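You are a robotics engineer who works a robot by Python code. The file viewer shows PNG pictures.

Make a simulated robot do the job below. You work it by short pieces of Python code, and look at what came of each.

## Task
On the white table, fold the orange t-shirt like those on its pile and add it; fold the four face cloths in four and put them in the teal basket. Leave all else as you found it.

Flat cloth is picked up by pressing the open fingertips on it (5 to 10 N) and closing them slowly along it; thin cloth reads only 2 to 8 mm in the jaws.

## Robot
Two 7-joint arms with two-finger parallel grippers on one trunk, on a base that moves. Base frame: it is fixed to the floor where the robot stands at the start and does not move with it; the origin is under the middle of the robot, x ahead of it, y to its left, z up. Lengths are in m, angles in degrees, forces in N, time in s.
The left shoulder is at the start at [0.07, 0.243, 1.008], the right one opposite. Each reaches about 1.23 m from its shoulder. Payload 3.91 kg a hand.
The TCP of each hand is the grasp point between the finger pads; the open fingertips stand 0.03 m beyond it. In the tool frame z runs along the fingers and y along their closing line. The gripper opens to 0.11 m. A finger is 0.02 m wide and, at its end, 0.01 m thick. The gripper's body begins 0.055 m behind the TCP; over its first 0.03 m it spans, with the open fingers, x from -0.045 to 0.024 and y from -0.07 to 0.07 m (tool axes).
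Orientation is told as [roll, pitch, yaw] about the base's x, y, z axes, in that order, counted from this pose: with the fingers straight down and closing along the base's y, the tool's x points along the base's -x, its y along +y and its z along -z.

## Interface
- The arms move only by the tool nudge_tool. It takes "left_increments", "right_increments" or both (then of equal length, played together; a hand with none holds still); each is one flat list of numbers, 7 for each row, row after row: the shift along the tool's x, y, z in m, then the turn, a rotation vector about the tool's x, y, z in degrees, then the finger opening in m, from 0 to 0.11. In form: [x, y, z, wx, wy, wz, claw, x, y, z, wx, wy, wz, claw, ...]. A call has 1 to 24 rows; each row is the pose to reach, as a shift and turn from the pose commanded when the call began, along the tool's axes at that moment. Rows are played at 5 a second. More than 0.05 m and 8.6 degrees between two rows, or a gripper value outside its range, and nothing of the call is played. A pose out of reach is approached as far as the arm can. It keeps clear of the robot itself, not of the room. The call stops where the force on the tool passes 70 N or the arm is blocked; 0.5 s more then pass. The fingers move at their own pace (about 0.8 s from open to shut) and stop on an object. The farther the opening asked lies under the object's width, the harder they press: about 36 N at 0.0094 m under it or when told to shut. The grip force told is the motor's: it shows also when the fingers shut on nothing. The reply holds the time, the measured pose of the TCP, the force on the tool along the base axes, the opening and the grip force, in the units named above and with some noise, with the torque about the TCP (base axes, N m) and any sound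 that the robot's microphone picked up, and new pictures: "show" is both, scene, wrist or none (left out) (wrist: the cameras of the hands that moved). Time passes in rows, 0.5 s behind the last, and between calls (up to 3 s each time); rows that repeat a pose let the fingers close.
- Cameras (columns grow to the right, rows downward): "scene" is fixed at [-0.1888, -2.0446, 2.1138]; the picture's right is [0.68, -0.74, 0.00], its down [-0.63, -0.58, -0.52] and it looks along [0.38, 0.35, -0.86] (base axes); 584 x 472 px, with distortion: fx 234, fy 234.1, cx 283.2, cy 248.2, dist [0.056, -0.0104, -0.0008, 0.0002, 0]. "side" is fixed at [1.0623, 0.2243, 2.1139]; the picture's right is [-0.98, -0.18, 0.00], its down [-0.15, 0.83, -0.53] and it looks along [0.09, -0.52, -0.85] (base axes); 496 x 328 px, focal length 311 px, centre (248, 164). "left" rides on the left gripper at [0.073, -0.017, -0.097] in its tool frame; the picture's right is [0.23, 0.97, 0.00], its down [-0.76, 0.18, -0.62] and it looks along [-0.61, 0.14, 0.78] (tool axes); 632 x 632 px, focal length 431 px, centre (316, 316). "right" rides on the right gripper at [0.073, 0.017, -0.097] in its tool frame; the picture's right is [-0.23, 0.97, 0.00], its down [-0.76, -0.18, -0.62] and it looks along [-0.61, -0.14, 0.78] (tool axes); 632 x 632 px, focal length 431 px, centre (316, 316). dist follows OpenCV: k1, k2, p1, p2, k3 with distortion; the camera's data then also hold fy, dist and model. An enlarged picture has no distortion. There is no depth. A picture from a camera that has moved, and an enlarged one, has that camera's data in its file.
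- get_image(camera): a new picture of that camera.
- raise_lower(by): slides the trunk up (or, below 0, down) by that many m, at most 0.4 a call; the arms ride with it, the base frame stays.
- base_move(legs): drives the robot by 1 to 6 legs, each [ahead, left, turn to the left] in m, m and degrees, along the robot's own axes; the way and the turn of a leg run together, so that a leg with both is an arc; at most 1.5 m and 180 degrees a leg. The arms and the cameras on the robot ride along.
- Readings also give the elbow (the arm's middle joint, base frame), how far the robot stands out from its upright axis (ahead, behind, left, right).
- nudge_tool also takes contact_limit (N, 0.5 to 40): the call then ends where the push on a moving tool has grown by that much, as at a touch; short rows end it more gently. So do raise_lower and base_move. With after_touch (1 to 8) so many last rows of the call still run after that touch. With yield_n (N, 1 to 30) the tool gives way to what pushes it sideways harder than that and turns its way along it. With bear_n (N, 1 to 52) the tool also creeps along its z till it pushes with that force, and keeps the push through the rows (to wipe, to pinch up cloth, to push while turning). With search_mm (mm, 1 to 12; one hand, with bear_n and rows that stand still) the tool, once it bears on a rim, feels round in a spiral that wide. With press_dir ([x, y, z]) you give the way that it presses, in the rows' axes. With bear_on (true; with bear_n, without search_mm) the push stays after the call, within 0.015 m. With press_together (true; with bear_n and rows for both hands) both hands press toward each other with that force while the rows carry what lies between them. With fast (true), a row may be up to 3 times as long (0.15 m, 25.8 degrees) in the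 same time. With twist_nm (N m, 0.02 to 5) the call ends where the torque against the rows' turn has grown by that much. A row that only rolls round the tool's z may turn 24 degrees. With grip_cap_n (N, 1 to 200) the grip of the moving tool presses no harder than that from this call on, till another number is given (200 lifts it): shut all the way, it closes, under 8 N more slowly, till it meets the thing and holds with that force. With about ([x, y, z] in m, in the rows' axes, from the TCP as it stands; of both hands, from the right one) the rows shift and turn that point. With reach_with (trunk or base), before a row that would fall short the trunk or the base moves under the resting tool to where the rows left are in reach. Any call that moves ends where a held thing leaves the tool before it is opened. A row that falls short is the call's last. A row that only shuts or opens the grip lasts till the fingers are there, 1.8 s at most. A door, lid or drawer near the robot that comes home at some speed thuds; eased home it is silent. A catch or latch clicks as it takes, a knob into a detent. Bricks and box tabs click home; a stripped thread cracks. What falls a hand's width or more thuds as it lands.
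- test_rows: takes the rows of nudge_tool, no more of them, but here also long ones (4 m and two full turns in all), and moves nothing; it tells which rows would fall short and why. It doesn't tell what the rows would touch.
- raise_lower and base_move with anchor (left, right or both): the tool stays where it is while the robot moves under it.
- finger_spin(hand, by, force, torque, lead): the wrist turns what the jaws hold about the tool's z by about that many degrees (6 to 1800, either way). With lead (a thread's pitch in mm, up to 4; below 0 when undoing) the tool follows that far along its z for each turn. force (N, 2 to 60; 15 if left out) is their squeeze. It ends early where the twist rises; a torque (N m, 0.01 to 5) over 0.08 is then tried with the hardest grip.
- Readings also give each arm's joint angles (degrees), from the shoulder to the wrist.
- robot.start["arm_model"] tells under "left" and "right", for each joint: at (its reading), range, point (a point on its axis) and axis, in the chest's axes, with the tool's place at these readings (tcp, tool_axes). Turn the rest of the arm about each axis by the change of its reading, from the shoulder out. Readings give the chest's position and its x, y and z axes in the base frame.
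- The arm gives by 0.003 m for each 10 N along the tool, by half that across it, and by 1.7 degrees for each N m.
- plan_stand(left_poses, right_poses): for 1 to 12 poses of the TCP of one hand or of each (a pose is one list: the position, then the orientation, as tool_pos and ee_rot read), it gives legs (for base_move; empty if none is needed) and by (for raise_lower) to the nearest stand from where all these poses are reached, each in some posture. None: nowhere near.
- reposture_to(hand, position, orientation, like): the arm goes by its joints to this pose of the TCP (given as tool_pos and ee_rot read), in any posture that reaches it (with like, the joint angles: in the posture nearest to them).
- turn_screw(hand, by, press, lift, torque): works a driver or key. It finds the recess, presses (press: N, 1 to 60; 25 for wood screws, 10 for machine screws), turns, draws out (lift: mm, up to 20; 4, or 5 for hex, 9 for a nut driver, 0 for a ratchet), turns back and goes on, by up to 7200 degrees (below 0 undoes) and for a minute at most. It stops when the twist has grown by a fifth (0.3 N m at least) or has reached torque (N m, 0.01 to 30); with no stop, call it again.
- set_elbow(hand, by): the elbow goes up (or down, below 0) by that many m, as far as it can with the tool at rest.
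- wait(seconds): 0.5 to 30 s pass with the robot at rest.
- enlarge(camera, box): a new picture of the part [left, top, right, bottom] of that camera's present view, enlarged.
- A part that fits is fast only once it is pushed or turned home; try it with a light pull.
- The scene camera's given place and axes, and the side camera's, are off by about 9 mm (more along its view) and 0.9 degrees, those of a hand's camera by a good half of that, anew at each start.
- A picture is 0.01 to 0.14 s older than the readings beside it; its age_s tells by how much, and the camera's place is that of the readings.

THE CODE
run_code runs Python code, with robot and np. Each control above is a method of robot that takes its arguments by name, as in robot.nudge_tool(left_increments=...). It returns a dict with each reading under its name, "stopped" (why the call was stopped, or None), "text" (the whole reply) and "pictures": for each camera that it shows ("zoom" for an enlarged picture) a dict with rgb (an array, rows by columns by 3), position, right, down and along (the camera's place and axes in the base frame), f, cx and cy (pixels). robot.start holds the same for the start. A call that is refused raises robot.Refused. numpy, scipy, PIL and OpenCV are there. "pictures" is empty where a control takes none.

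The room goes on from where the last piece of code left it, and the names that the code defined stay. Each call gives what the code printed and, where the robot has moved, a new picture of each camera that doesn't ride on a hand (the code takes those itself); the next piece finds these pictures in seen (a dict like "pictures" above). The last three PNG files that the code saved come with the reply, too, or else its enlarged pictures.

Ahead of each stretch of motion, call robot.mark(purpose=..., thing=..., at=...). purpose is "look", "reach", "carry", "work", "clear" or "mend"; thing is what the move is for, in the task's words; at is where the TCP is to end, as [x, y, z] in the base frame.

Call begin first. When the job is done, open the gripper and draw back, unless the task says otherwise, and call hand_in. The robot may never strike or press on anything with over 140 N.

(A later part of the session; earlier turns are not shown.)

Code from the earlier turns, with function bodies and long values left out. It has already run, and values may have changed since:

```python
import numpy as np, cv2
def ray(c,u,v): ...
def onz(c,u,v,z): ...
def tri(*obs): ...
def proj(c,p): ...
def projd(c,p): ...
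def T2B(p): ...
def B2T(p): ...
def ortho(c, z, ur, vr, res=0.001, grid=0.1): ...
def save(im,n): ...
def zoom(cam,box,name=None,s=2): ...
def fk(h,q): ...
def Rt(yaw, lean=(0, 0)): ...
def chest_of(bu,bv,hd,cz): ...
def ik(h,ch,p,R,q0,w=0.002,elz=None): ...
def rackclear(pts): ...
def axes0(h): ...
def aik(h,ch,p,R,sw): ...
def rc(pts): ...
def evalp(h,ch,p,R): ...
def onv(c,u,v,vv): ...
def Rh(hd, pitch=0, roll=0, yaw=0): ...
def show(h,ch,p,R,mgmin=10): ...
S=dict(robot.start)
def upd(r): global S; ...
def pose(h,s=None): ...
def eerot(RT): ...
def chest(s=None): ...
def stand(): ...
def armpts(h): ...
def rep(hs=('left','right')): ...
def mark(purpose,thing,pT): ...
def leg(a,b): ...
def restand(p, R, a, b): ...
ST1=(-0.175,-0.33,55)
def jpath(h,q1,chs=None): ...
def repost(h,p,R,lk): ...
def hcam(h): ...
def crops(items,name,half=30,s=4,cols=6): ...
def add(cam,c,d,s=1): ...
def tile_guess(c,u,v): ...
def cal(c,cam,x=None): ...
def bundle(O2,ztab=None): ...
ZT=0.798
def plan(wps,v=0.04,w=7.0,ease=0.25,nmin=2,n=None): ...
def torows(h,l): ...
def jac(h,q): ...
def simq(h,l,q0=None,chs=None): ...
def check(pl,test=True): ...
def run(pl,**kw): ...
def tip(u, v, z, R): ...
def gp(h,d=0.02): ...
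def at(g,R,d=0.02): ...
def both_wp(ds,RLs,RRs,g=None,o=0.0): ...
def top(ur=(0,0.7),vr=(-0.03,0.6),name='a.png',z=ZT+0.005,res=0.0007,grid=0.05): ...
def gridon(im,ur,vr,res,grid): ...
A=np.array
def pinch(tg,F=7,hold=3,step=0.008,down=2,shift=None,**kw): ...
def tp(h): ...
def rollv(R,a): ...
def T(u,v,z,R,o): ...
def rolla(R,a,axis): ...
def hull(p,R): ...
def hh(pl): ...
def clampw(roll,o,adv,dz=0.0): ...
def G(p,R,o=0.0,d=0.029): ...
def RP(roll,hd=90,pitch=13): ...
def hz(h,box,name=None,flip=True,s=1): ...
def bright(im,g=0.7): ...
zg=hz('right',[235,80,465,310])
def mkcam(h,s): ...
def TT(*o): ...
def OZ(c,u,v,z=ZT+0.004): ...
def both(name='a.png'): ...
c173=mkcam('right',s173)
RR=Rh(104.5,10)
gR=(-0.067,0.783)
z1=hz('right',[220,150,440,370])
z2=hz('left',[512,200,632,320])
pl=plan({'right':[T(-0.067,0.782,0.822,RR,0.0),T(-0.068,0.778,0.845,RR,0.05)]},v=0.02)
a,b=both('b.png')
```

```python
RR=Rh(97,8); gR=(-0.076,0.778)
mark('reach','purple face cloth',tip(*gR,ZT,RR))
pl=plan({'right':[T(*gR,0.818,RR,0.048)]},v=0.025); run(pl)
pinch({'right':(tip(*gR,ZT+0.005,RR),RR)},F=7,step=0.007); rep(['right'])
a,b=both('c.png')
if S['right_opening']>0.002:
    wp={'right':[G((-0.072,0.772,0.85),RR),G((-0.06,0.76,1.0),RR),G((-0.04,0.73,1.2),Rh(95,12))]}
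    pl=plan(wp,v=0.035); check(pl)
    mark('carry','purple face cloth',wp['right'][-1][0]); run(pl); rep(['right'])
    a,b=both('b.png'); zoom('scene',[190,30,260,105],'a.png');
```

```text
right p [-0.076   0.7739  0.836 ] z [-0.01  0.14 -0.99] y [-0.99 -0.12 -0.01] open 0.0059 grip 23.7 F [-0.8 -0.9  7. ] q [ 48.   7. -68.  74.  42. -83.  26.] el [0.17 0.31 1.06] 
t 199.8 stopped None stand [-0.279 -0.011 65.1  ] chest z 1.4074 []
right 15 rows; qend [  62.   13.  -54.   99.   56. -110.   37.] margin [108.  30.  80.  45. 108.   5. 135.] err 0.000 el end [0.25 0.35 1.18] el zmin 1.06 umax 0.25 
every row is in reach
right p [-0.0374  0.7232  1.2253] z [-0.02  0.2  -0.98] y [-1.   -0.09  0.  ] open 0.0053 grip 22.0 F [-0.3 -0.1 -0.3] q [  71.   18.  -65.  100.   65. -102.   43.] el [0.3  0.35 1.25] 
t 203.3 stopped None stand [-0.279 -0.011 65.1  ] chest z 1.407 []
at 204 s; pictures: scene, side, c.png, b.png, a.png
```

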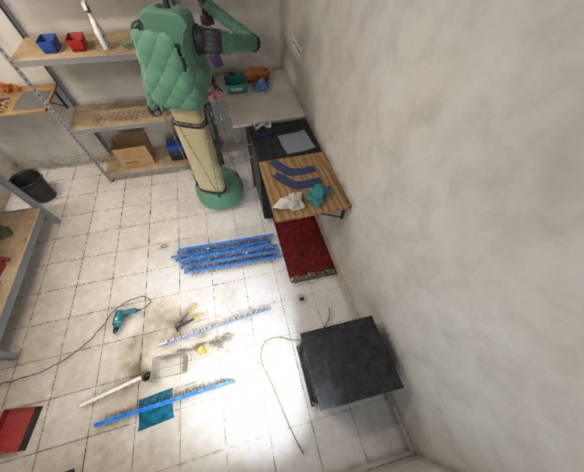

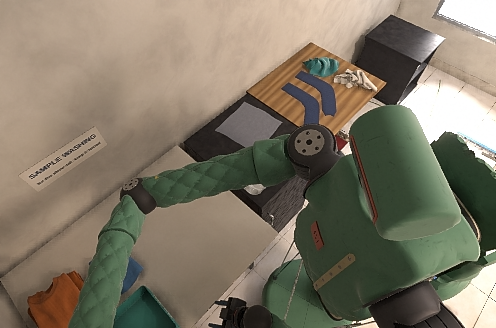

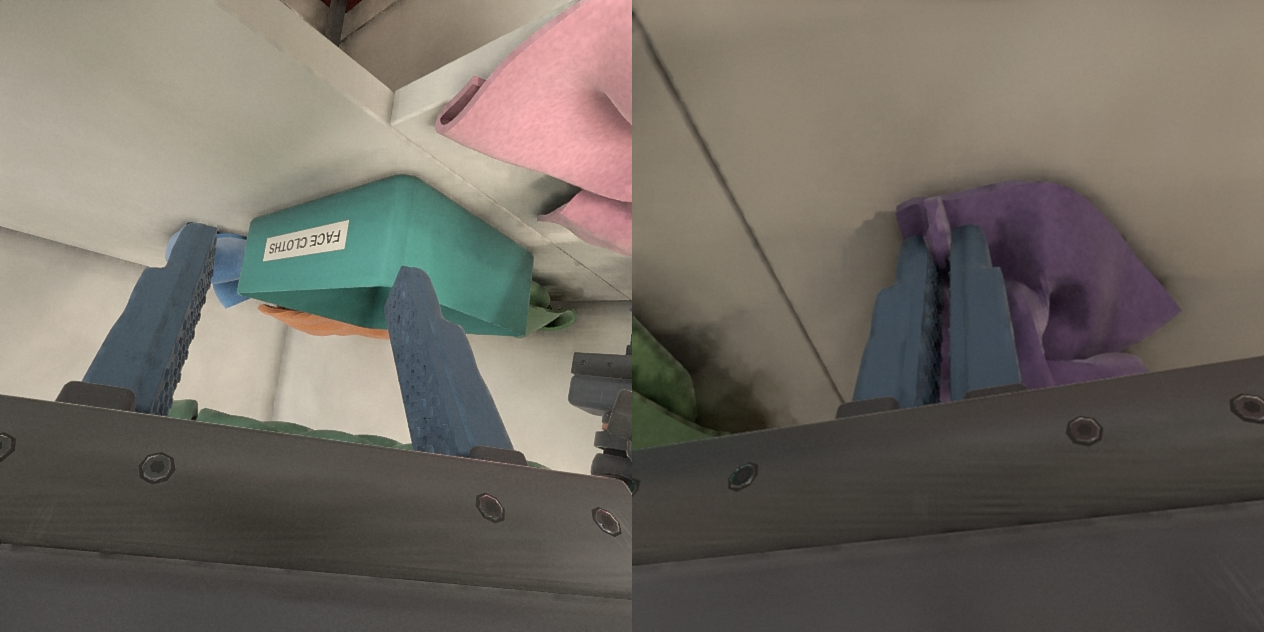

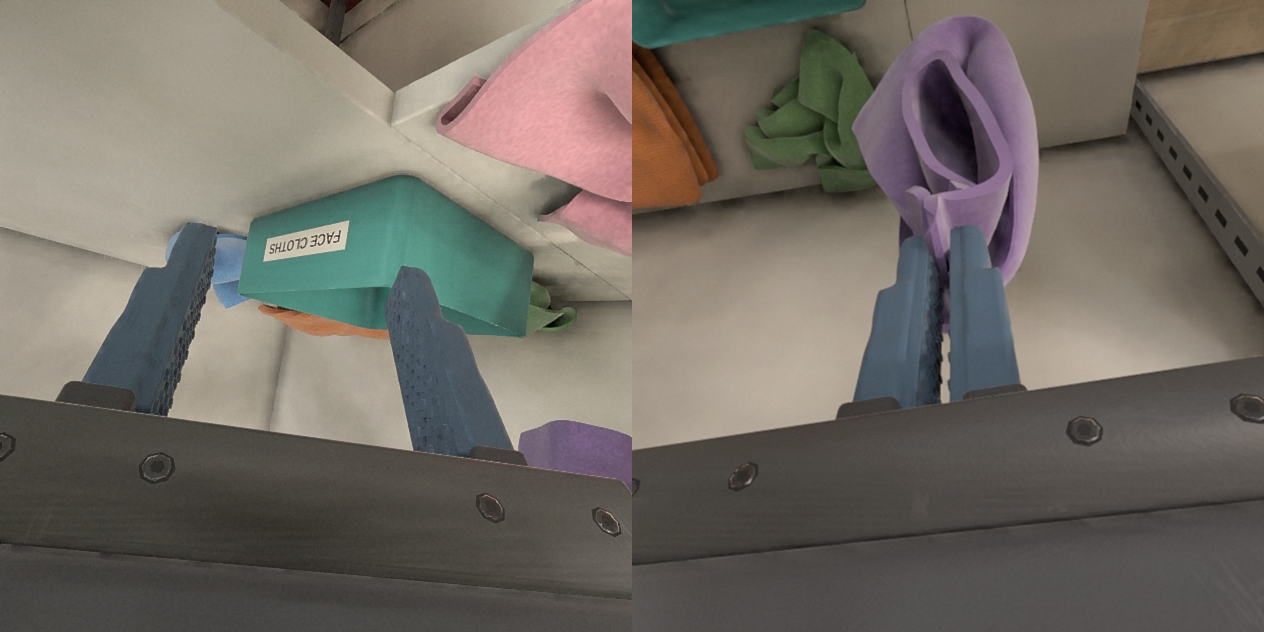

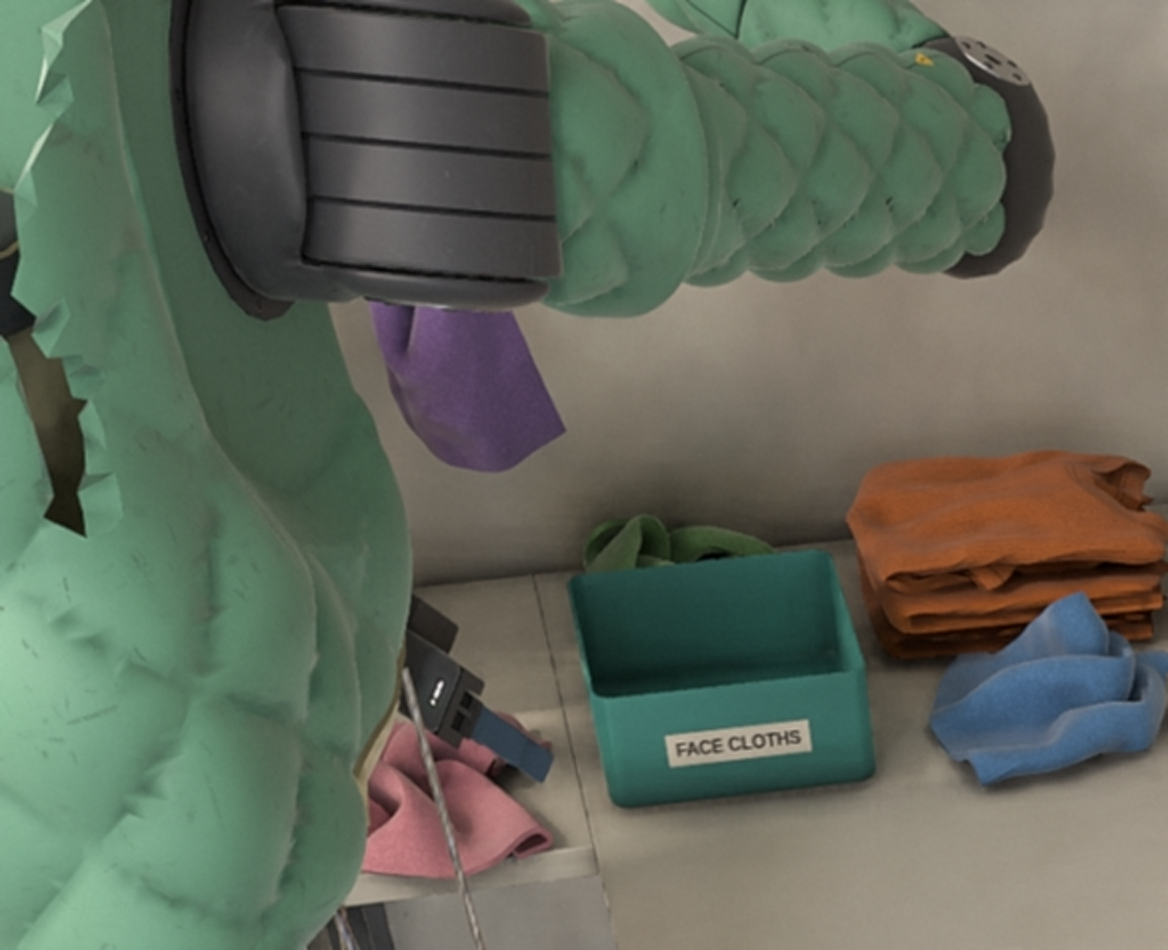

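```python
wp={'right':[G((0.2,0.62,1.19),Rh(92,10)),G((0.48,0.50,1.12),Rh(90,8)),G((0.565,0.44,1.04),Rh(90,6)),G((0.575,0.36,0.95),Rh(90,6)),G((0.575,0.24,0.85),Rh(90,10)),G((0.575,0.17,0.815),Rh(90,14))]}
pl=plan(wp,v=0.046,ease=0.12); check(pl); print(hh(pl).min())
mark('carry','purple face cloth',wp['right'][-1][0]); run(pl); rep(['right'])
a,b=both('b.png'); top(ur=(0.3,0.72),vr=(0.0,0.6));
```

```text
right 27 rows; qend [ 24.  87. -66.  98.  84. -35. -14.] margin [ 90.  42.  81.  36.  80.  13. 131.] err 0.000 el end [ 0.47 -0.24  1.36] el zmin 1.25 umax 0.49 
every row is in reach
0.308
right p [0.5764 0.1629 0.844 ] z [-0.    0.24 -0.97] y [-1.   -0.01 -0.  ] open 0.0047 grip 35.9 F [-0.3  0.4  0.9] q [ 23.  88. -65. 100.  83. -35. -13.] el [ 0.47 -0.25  1.37] 
t 214.5 stopped None stand [-0.279 -0.011 65.1  ] chest z 1.4085 []
at 215 s; pictures: scene, side, b.png, a.png
```

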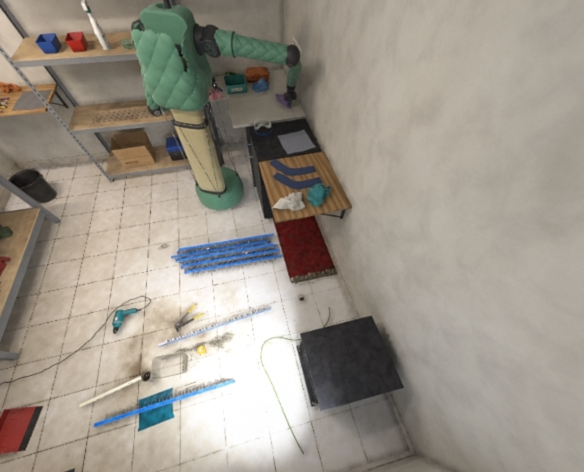

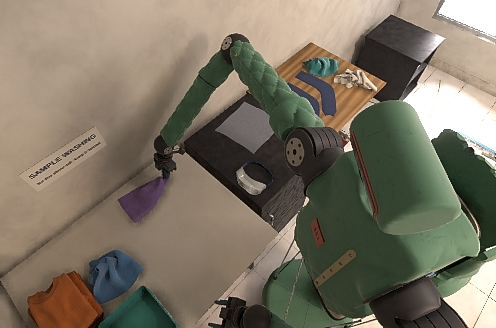

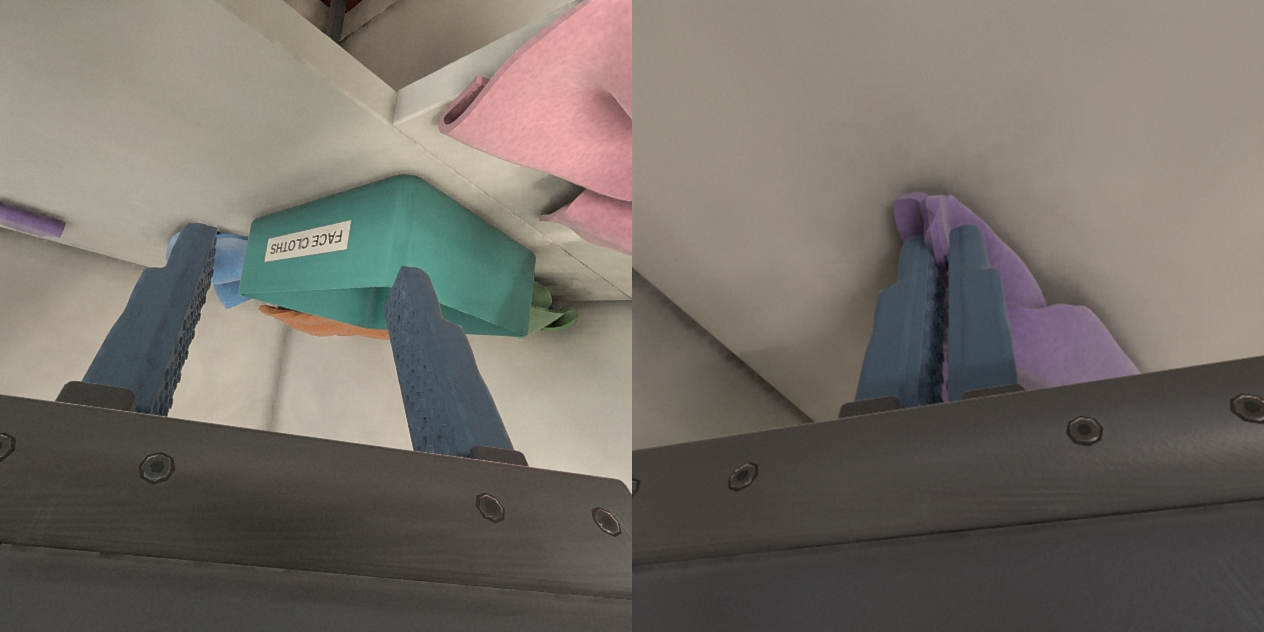

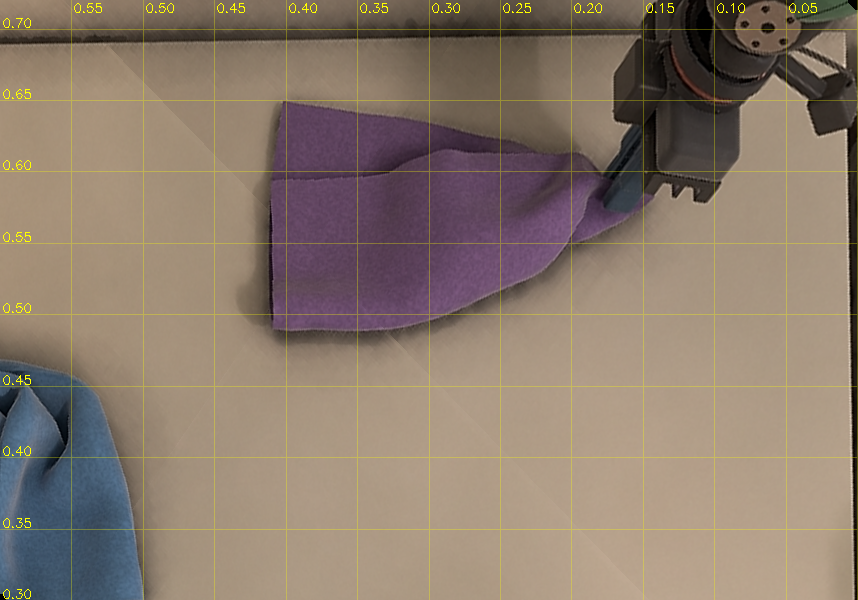

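```python
p,R=pose('right')
run({'right':[(p+[0,0,0.002],R,0.02),(p+[0,-0.002,0.006],R,0.03),(p+[0,-0.004,0.012],R,0.035)]})
mark('reach','green face cloth',(0.13,0.80,0.86))
RG=rollv(Rh(85,8),28)
wp={'right':[(p+[-0.005,0,0.07],R,0.04),G((0.42,0.45,0.97),Rh(88,10),0.04),G((0.22,0.74,0.96),rollv(Rh(85,8),20),0.04),G((0.145,0.80,0.89),RG,0.04)]}
pl=plan(wp,v=0.048,ease=0.15); check(pl)
run(pl); rep(['right'])
a,b=both('b.png'); zg2=hz('right',[170,60,470,360]); save(bright(zg2['rgb']),'a.png'); top(ur=(0.3,0.72),vr=(0.0,0.6),name='c.png');
```

```text
right 26 rows; qend [ 52.  19. -55.  62.  76. -78.  12.] margin [ 89.  42.  83.  34.  79.  31. 155.] err 0.000 el end [0.28 0.27 1.11] el zmin 1.11 umax 0.49 
every row is in reach
right p [0.1576 0.7947 0.9165] z [-0.45  0.14 -0.88] y [-0.88  0.08  0.46] open 0.04 grip 0.0 F [-0.6  0.8  0.6] q [ 53.  21. -57.  66.  77. -78.  14.] el [0.3  0.27 1.11] 
t 222.8 stopped None stand [-0.279 -0.011 65.1  ] chest z 1.4068 []
at 223 s; pictures: scene, side, b.png, a.png, c.png
```

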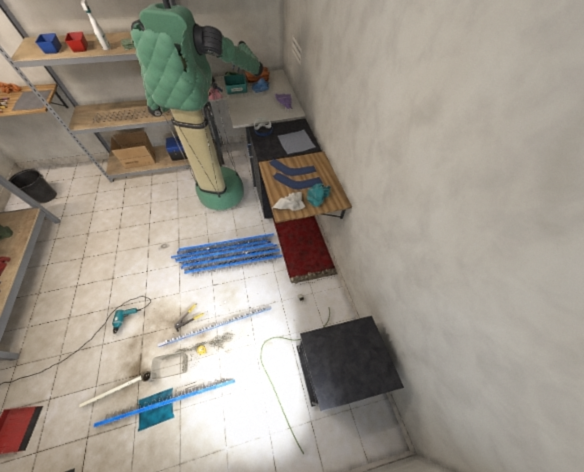

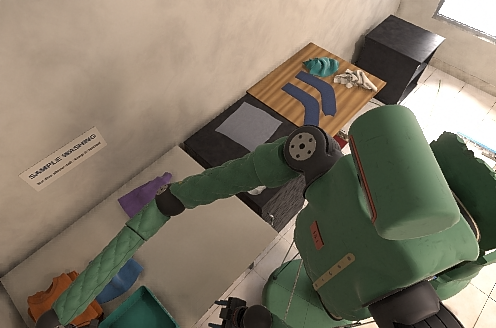

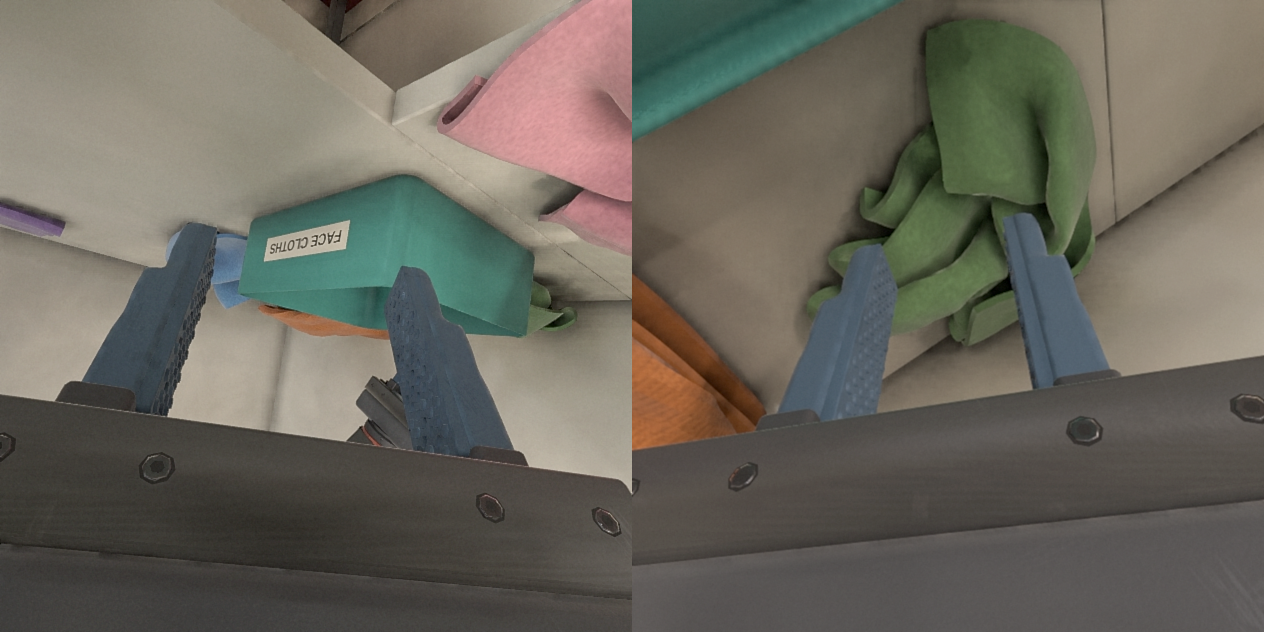

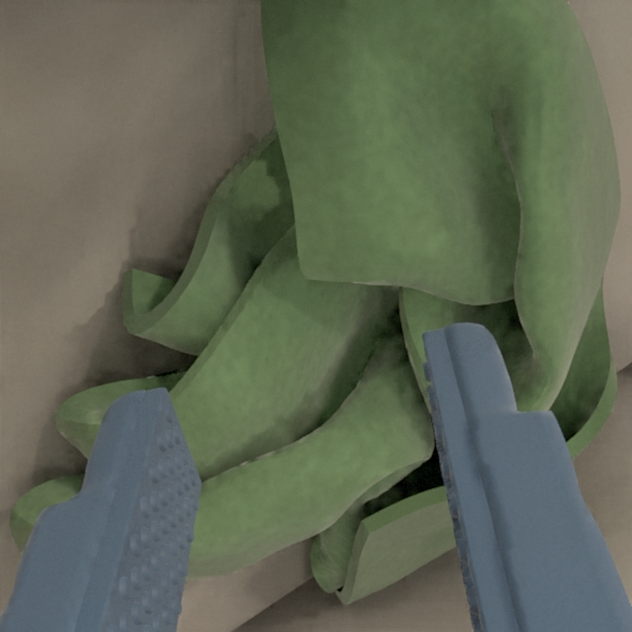

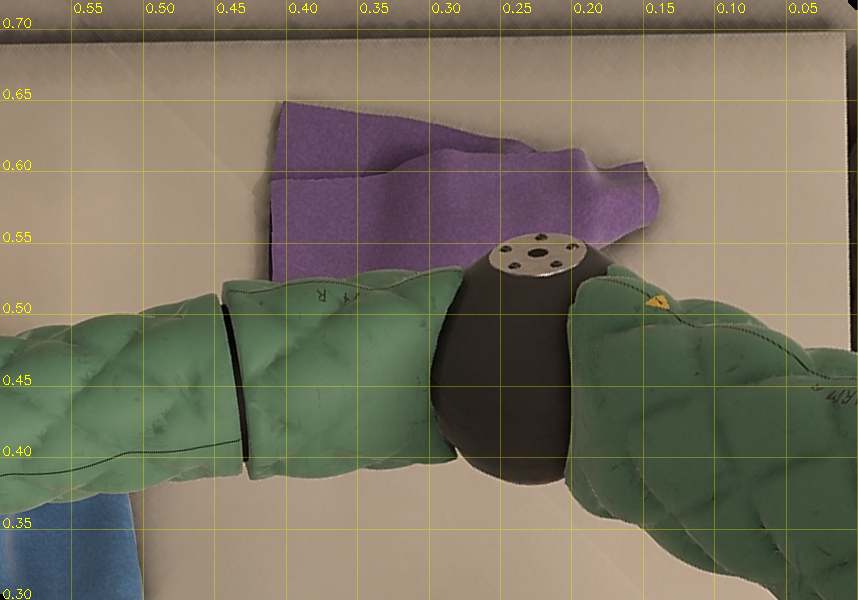

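```python
print('corner',TT((zg,283,305),(c173,553,138),(zg2,303,277)))
print('edge end',TT((zg,347,46),(b,927-632,31)))
print('edge2 end',TT((zg,437,378),(zg2,515,298)))
print('low corner',TT((zg,178,260),(zg2,132,270)))
print('fold tip',TT((zg,157,302),(zg2,126,328)))
print('wall corner',TT((zg,297,603),(zg2,345,603)))
print('wall corner2',TT((zg,301,527),(zg2,362,520)))
```

```text
corner (array([0.1174, 0.8078, 0.8348]), [0.0006, 0.0023, 0.002])
edge end (array([0.088 , 0.7569, 0.7981]), [0.0001, 0.0001])
edge2 end (array([0.0795, 0.8291, 0.8556]), [0.0006, 0.0006])
low corner (array([0.1463, 0.8027, 0.8036]), [0.0006, 0.0006])
fold tip (array([0.1548, 0.811 , 0.8104]), [0.0006, 0.0006])
wall corner (array([0.1349, 0.9312, 0.8138]), [0.0006, 0.0006])
wall corner2 (array([0.1256, 0.8836, 0.8344]), [0.0, 0.0])
at 223 s; pictures: none, as the robot has not moved
```

```python
def clampat(pad,R,o,side):
    """pad: tip of the lower finger's pad; side: world vector pointing roughly toward that finger"""
    yv=R[:,1]*np.sign(R[:,1]@A(side,float)); return (A(pad,float)-yv*max(o,0.005)/2-R[:,2]*0.029,R,o)
RG=rollv(Rh(98,10),30); sd_=(1,0,0)
pl=plan({'right':[clampat((0.140,0.806,0.846),RG,0.04,sd_),clampat((0.128,0.805,0.826),RG,0.04,sd_)]},v=0.015); run(pl)
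l=[clampat((0.121,0.804,0.824),RG,0.04,sd_),clampat((0.114,0.803,0.824),RG,0.036,sd_),clampat((0.110,0.802,0.825),RG,0.028,sd_),clampat((0.108,0.802,0.827),RG,0.02,sd_),clampat((0.106,0.802,0.829),RG,0.012,sd_)]+[clampat((0.105,0.802,0.831),RG,0.0,sd_)]*3
run({'right':l}); rep(['right'])
a,b=both('c.png')
if S['right_opening']>0.0012:
    wp={'right':[G((0.112,0.803,0.87),rollv(Rh(98,10),22)),G((0.11,0.80,1.0),Rh(95,10)),G((0.12,0.76,1.22),Rh(90,12))]}
    pl=plan(wp,v=0.035); check(pl)
    mark('carry','green face cloth',wp['right'][-1][0]); run(pl); rep(['right'])
    a,b=both('b.png'); zoom('scene',[200,30,270,105],'a.png');
```

```text
right p [0.118  0.7966 0.8566] z [-0.52  0.18 -0.84] y [-0.86 -0.14  0.5 ] open 0.0043 grip 36.5 F [-0.9  0.7  0.9] q [ 49.  18. -57.  63.  79. -71.  -2.] el [0.27 0.26 1.08] 
t 226.1 stopped None stand [-0.279 -0.011 65.1  ] chest z 1.4081 []
right 15 rows; qend [  72.   25.  -61.   92.   66. -100.   32.] margin [ 98.  41.  79.  52.  86.  15. 140.] err 0.000 el end [0.35 0.3  1.27] el zmin 1.09 umax 0.35 
every row is in reach
right p [0.1194 0.7549 1.249 ] z [-0.    0.2  -0.98] y [-1.   -0.01  0.  ] open 0.0043 grip 36.1 F [ 0.   0.1 -0.6] q [  72.   25.  -60.   93.   66. -102.   33.] el [0.35 0.3  1.27] 
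t 229.7 stopped None stand [-0.279 -0.011 65.1  ] chest z 1.408 []
at 230 s; pictures: scene, side, c.png, b.png, a.png
```

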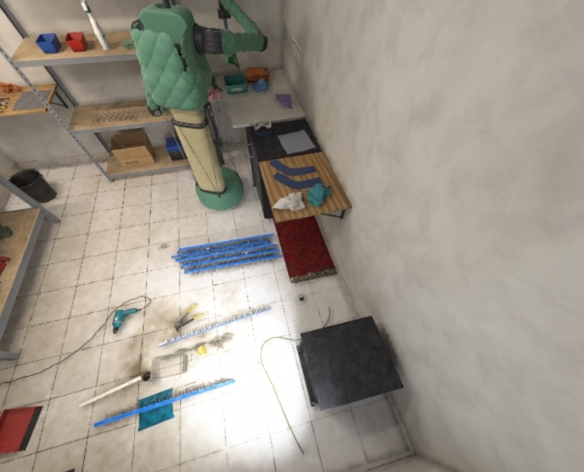

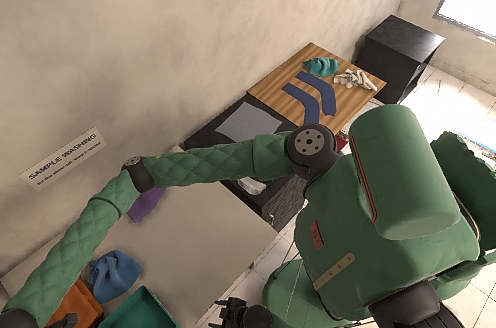

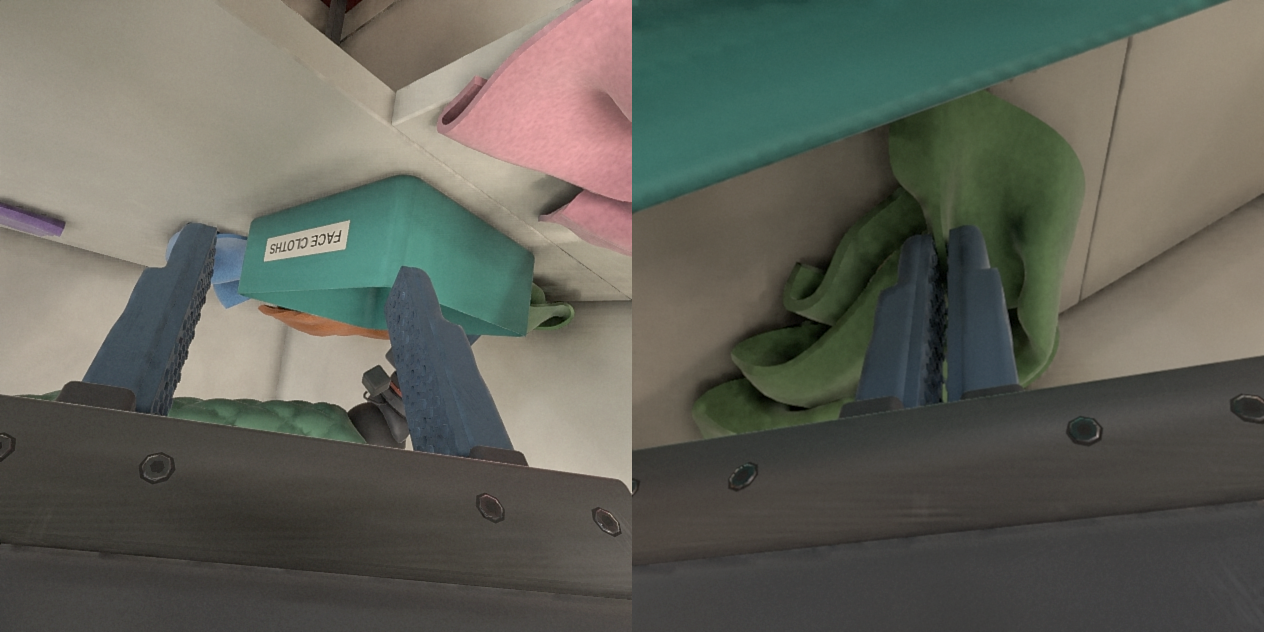

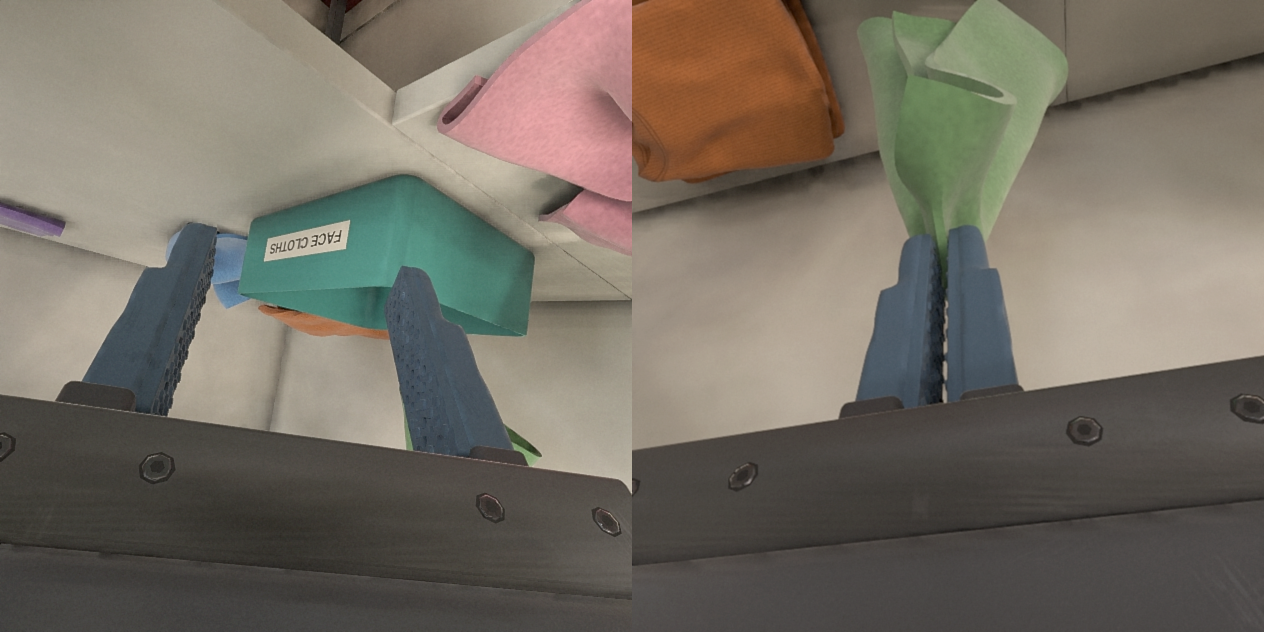

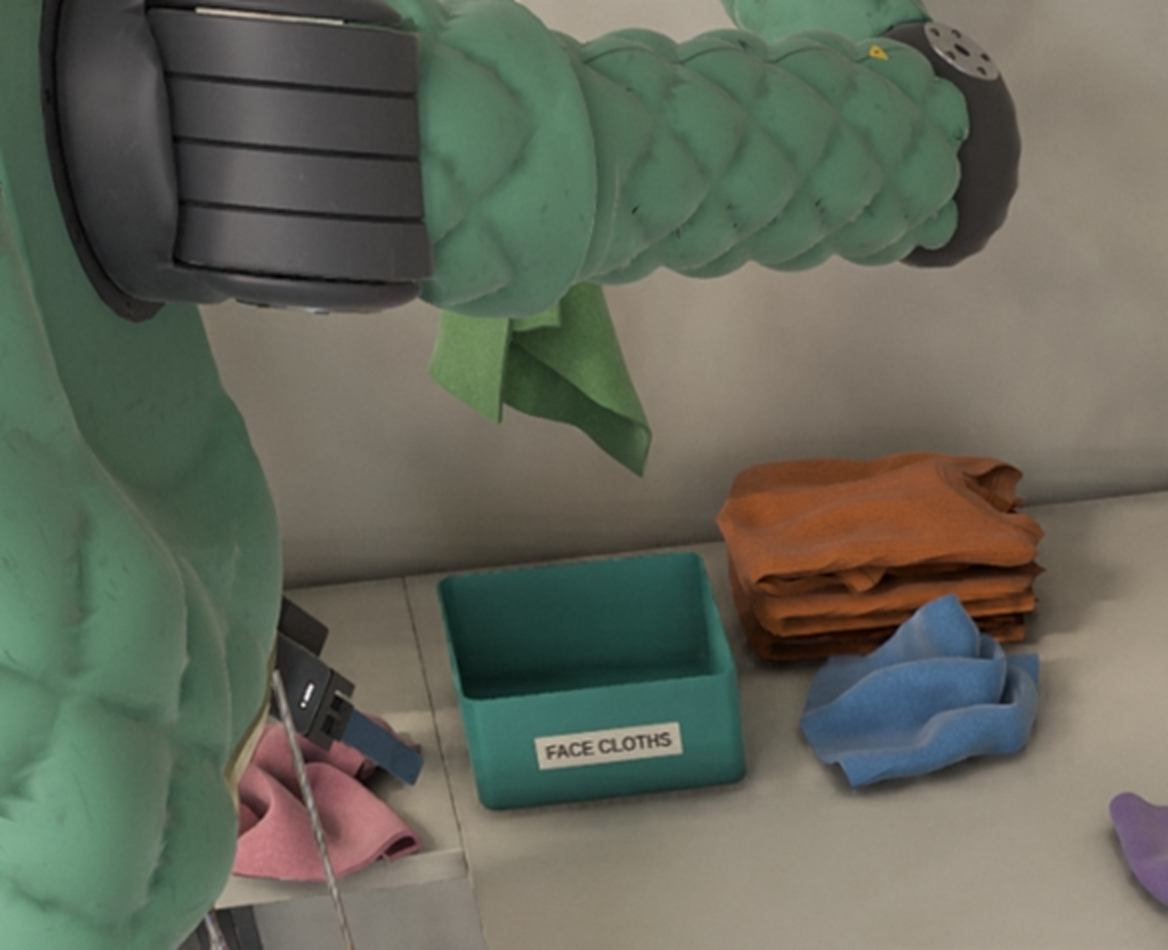

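```python
mark('carry','green face cloth',(0.355,0.35,1.25))
upd(robot.base_move(legs=[leg(stand(),ST1)])); rep()
a,b=both('b.png'); zs_=cal(zoom('side',[70,150,220,280],'a.png'),'side'); zc_=cal(zoom('scene',[225,40,295,110],'c.png'),'scene')
```

```text
left p [0.1044 0.0381 0.9279] z [ 0.67  0.25 -0.7 ] y [-0.35  0.94 -0.  ] open 0.062 grip 0.1 F [-0.1  1.2 -0.5] q [ -6.  22. -43. 134.   0. -70.  16.] el [-0.5  -0.05  0.9 ] clr 0.50
right p [0.3481 0.352  1.249 ] z [ 0.04  0.2  -0.98] y [-0.99  0.17 -0.  ] open 0.0043 grip 35.6 F [ 0.1  0.3 -0.4] q [  72.   25.  -60.   93.   66. -101.   33.] el [ 0.5  -0.13  1.27] 
t 233.3 stopped None stand [-0.179 -0.338 55.4  ] chest z 1.408 []
at 234 s; pictures: scene, side, b.png, a.png, c.png
```

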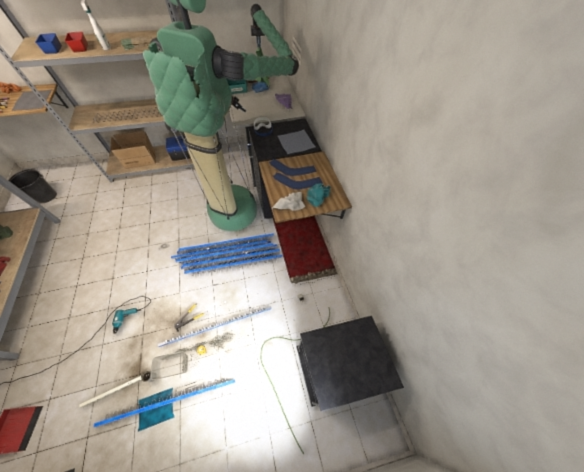

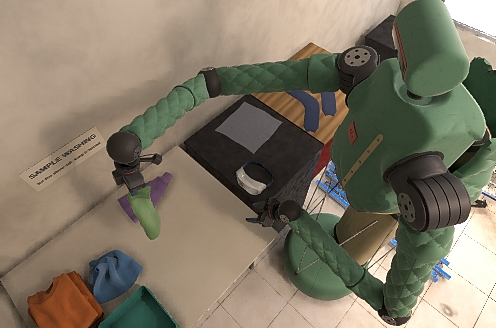

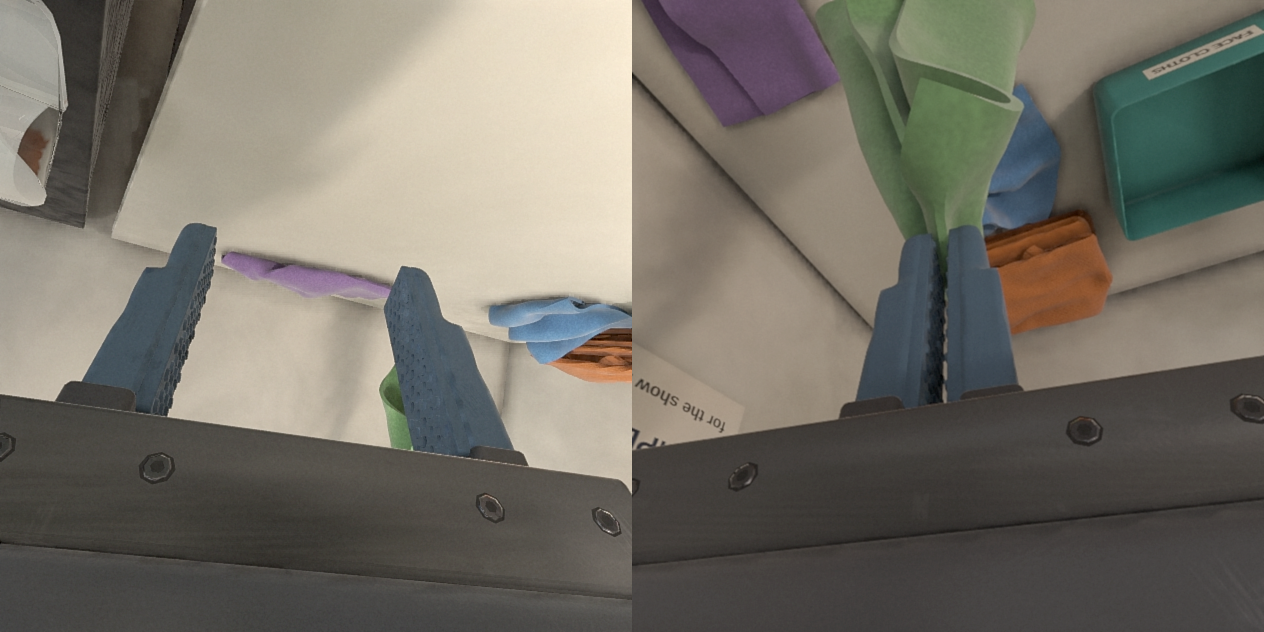

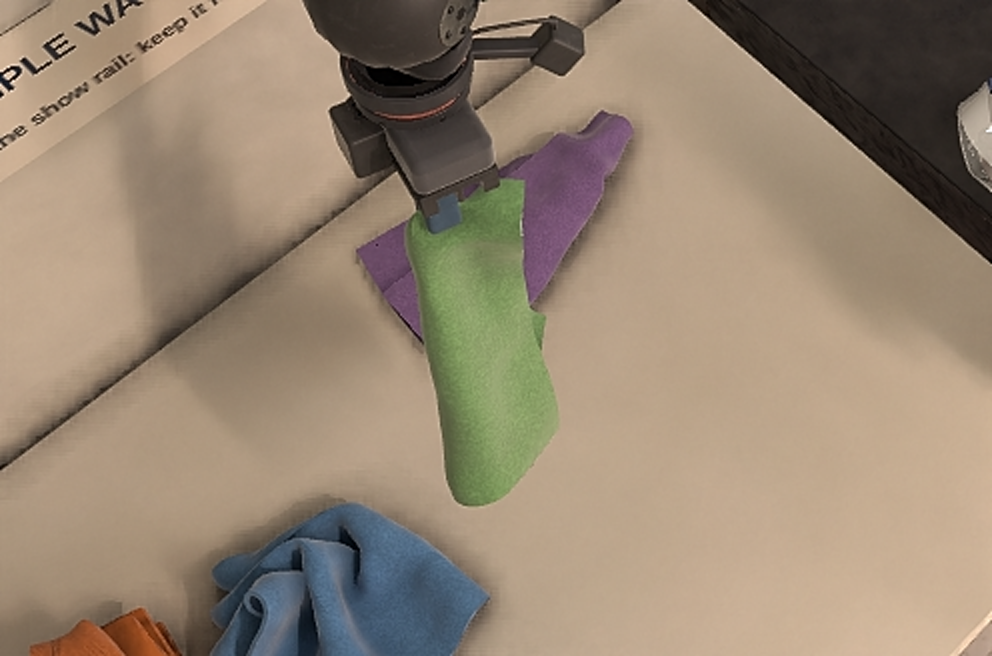

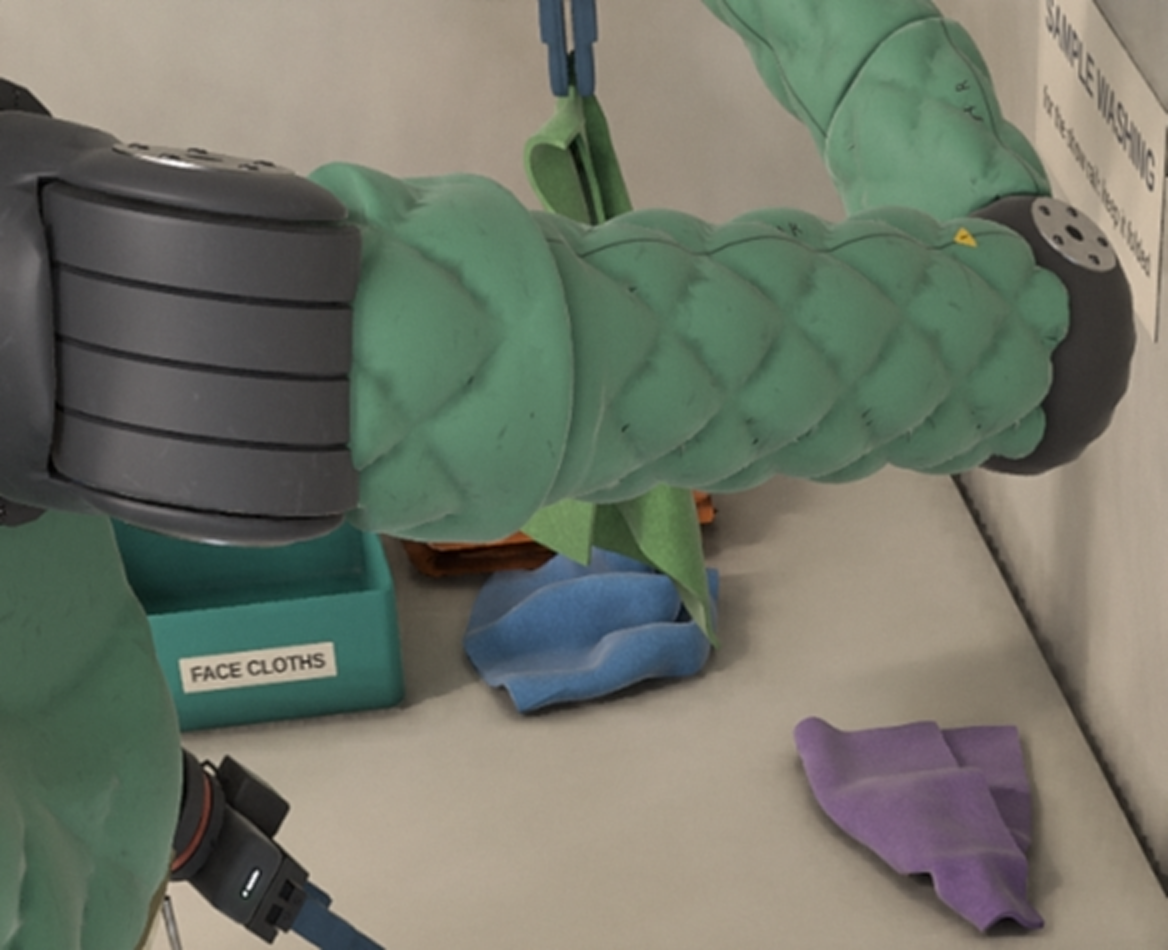

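```python
wp={'right':[G((0.30,0.2,1.17),Rh(85,8)),G((0.275,0.115,1.10),Rh(88,4)),G((0.275,0.16,1.03),Rh(90,0)),G((0.275,0.28,0.92),Rh(90,-6)),G((0.275,0.39,0.835),Rh(90,-12)),G((0.275,0.41,0.826),Rh(90,-14))]}
pl=plan(wp,v=0.04,ease=0.12); check(pl); print(hh(pl).min())
mark('work','green face cloth',wp['right'][-1][0]); run(pl); rep(['right'])
a,b=both('b.png'); top(ur=(0.05,0.5),vr=(0.0,0.55),res=0.0006); zc_=cal(zoom('scene',[235,85,285,122],'c.png'),'scene')
```

```text
right 20 rows; qend [ 60.   4. -75.  49.  62. -93.  10.] margin [ 99.  27.  72.  21.  94.  11. 132.] err 0.000 el end [ 0.33 -0.02  1.15] el zmin 1.13 umax 0.55 
every row is in reach
0.15
right p [0.2737 0.4186 0.8537] z [ 0.   -0.24 -0.97] y [-1.  0.  0.] open 0.0043 grip 35.8 F [-0.2 -0.   0.3] q [ 61.   5. -78.  52.  64. -93.  12.] el [ 0.34 -0.02  1.15] 
t 242.1 stopped None stand [-0.179 -0.338 55.5  ] chest z 1.4073 []
at 242 s; pictures: scene, side, b.png, a.png, c.png
```

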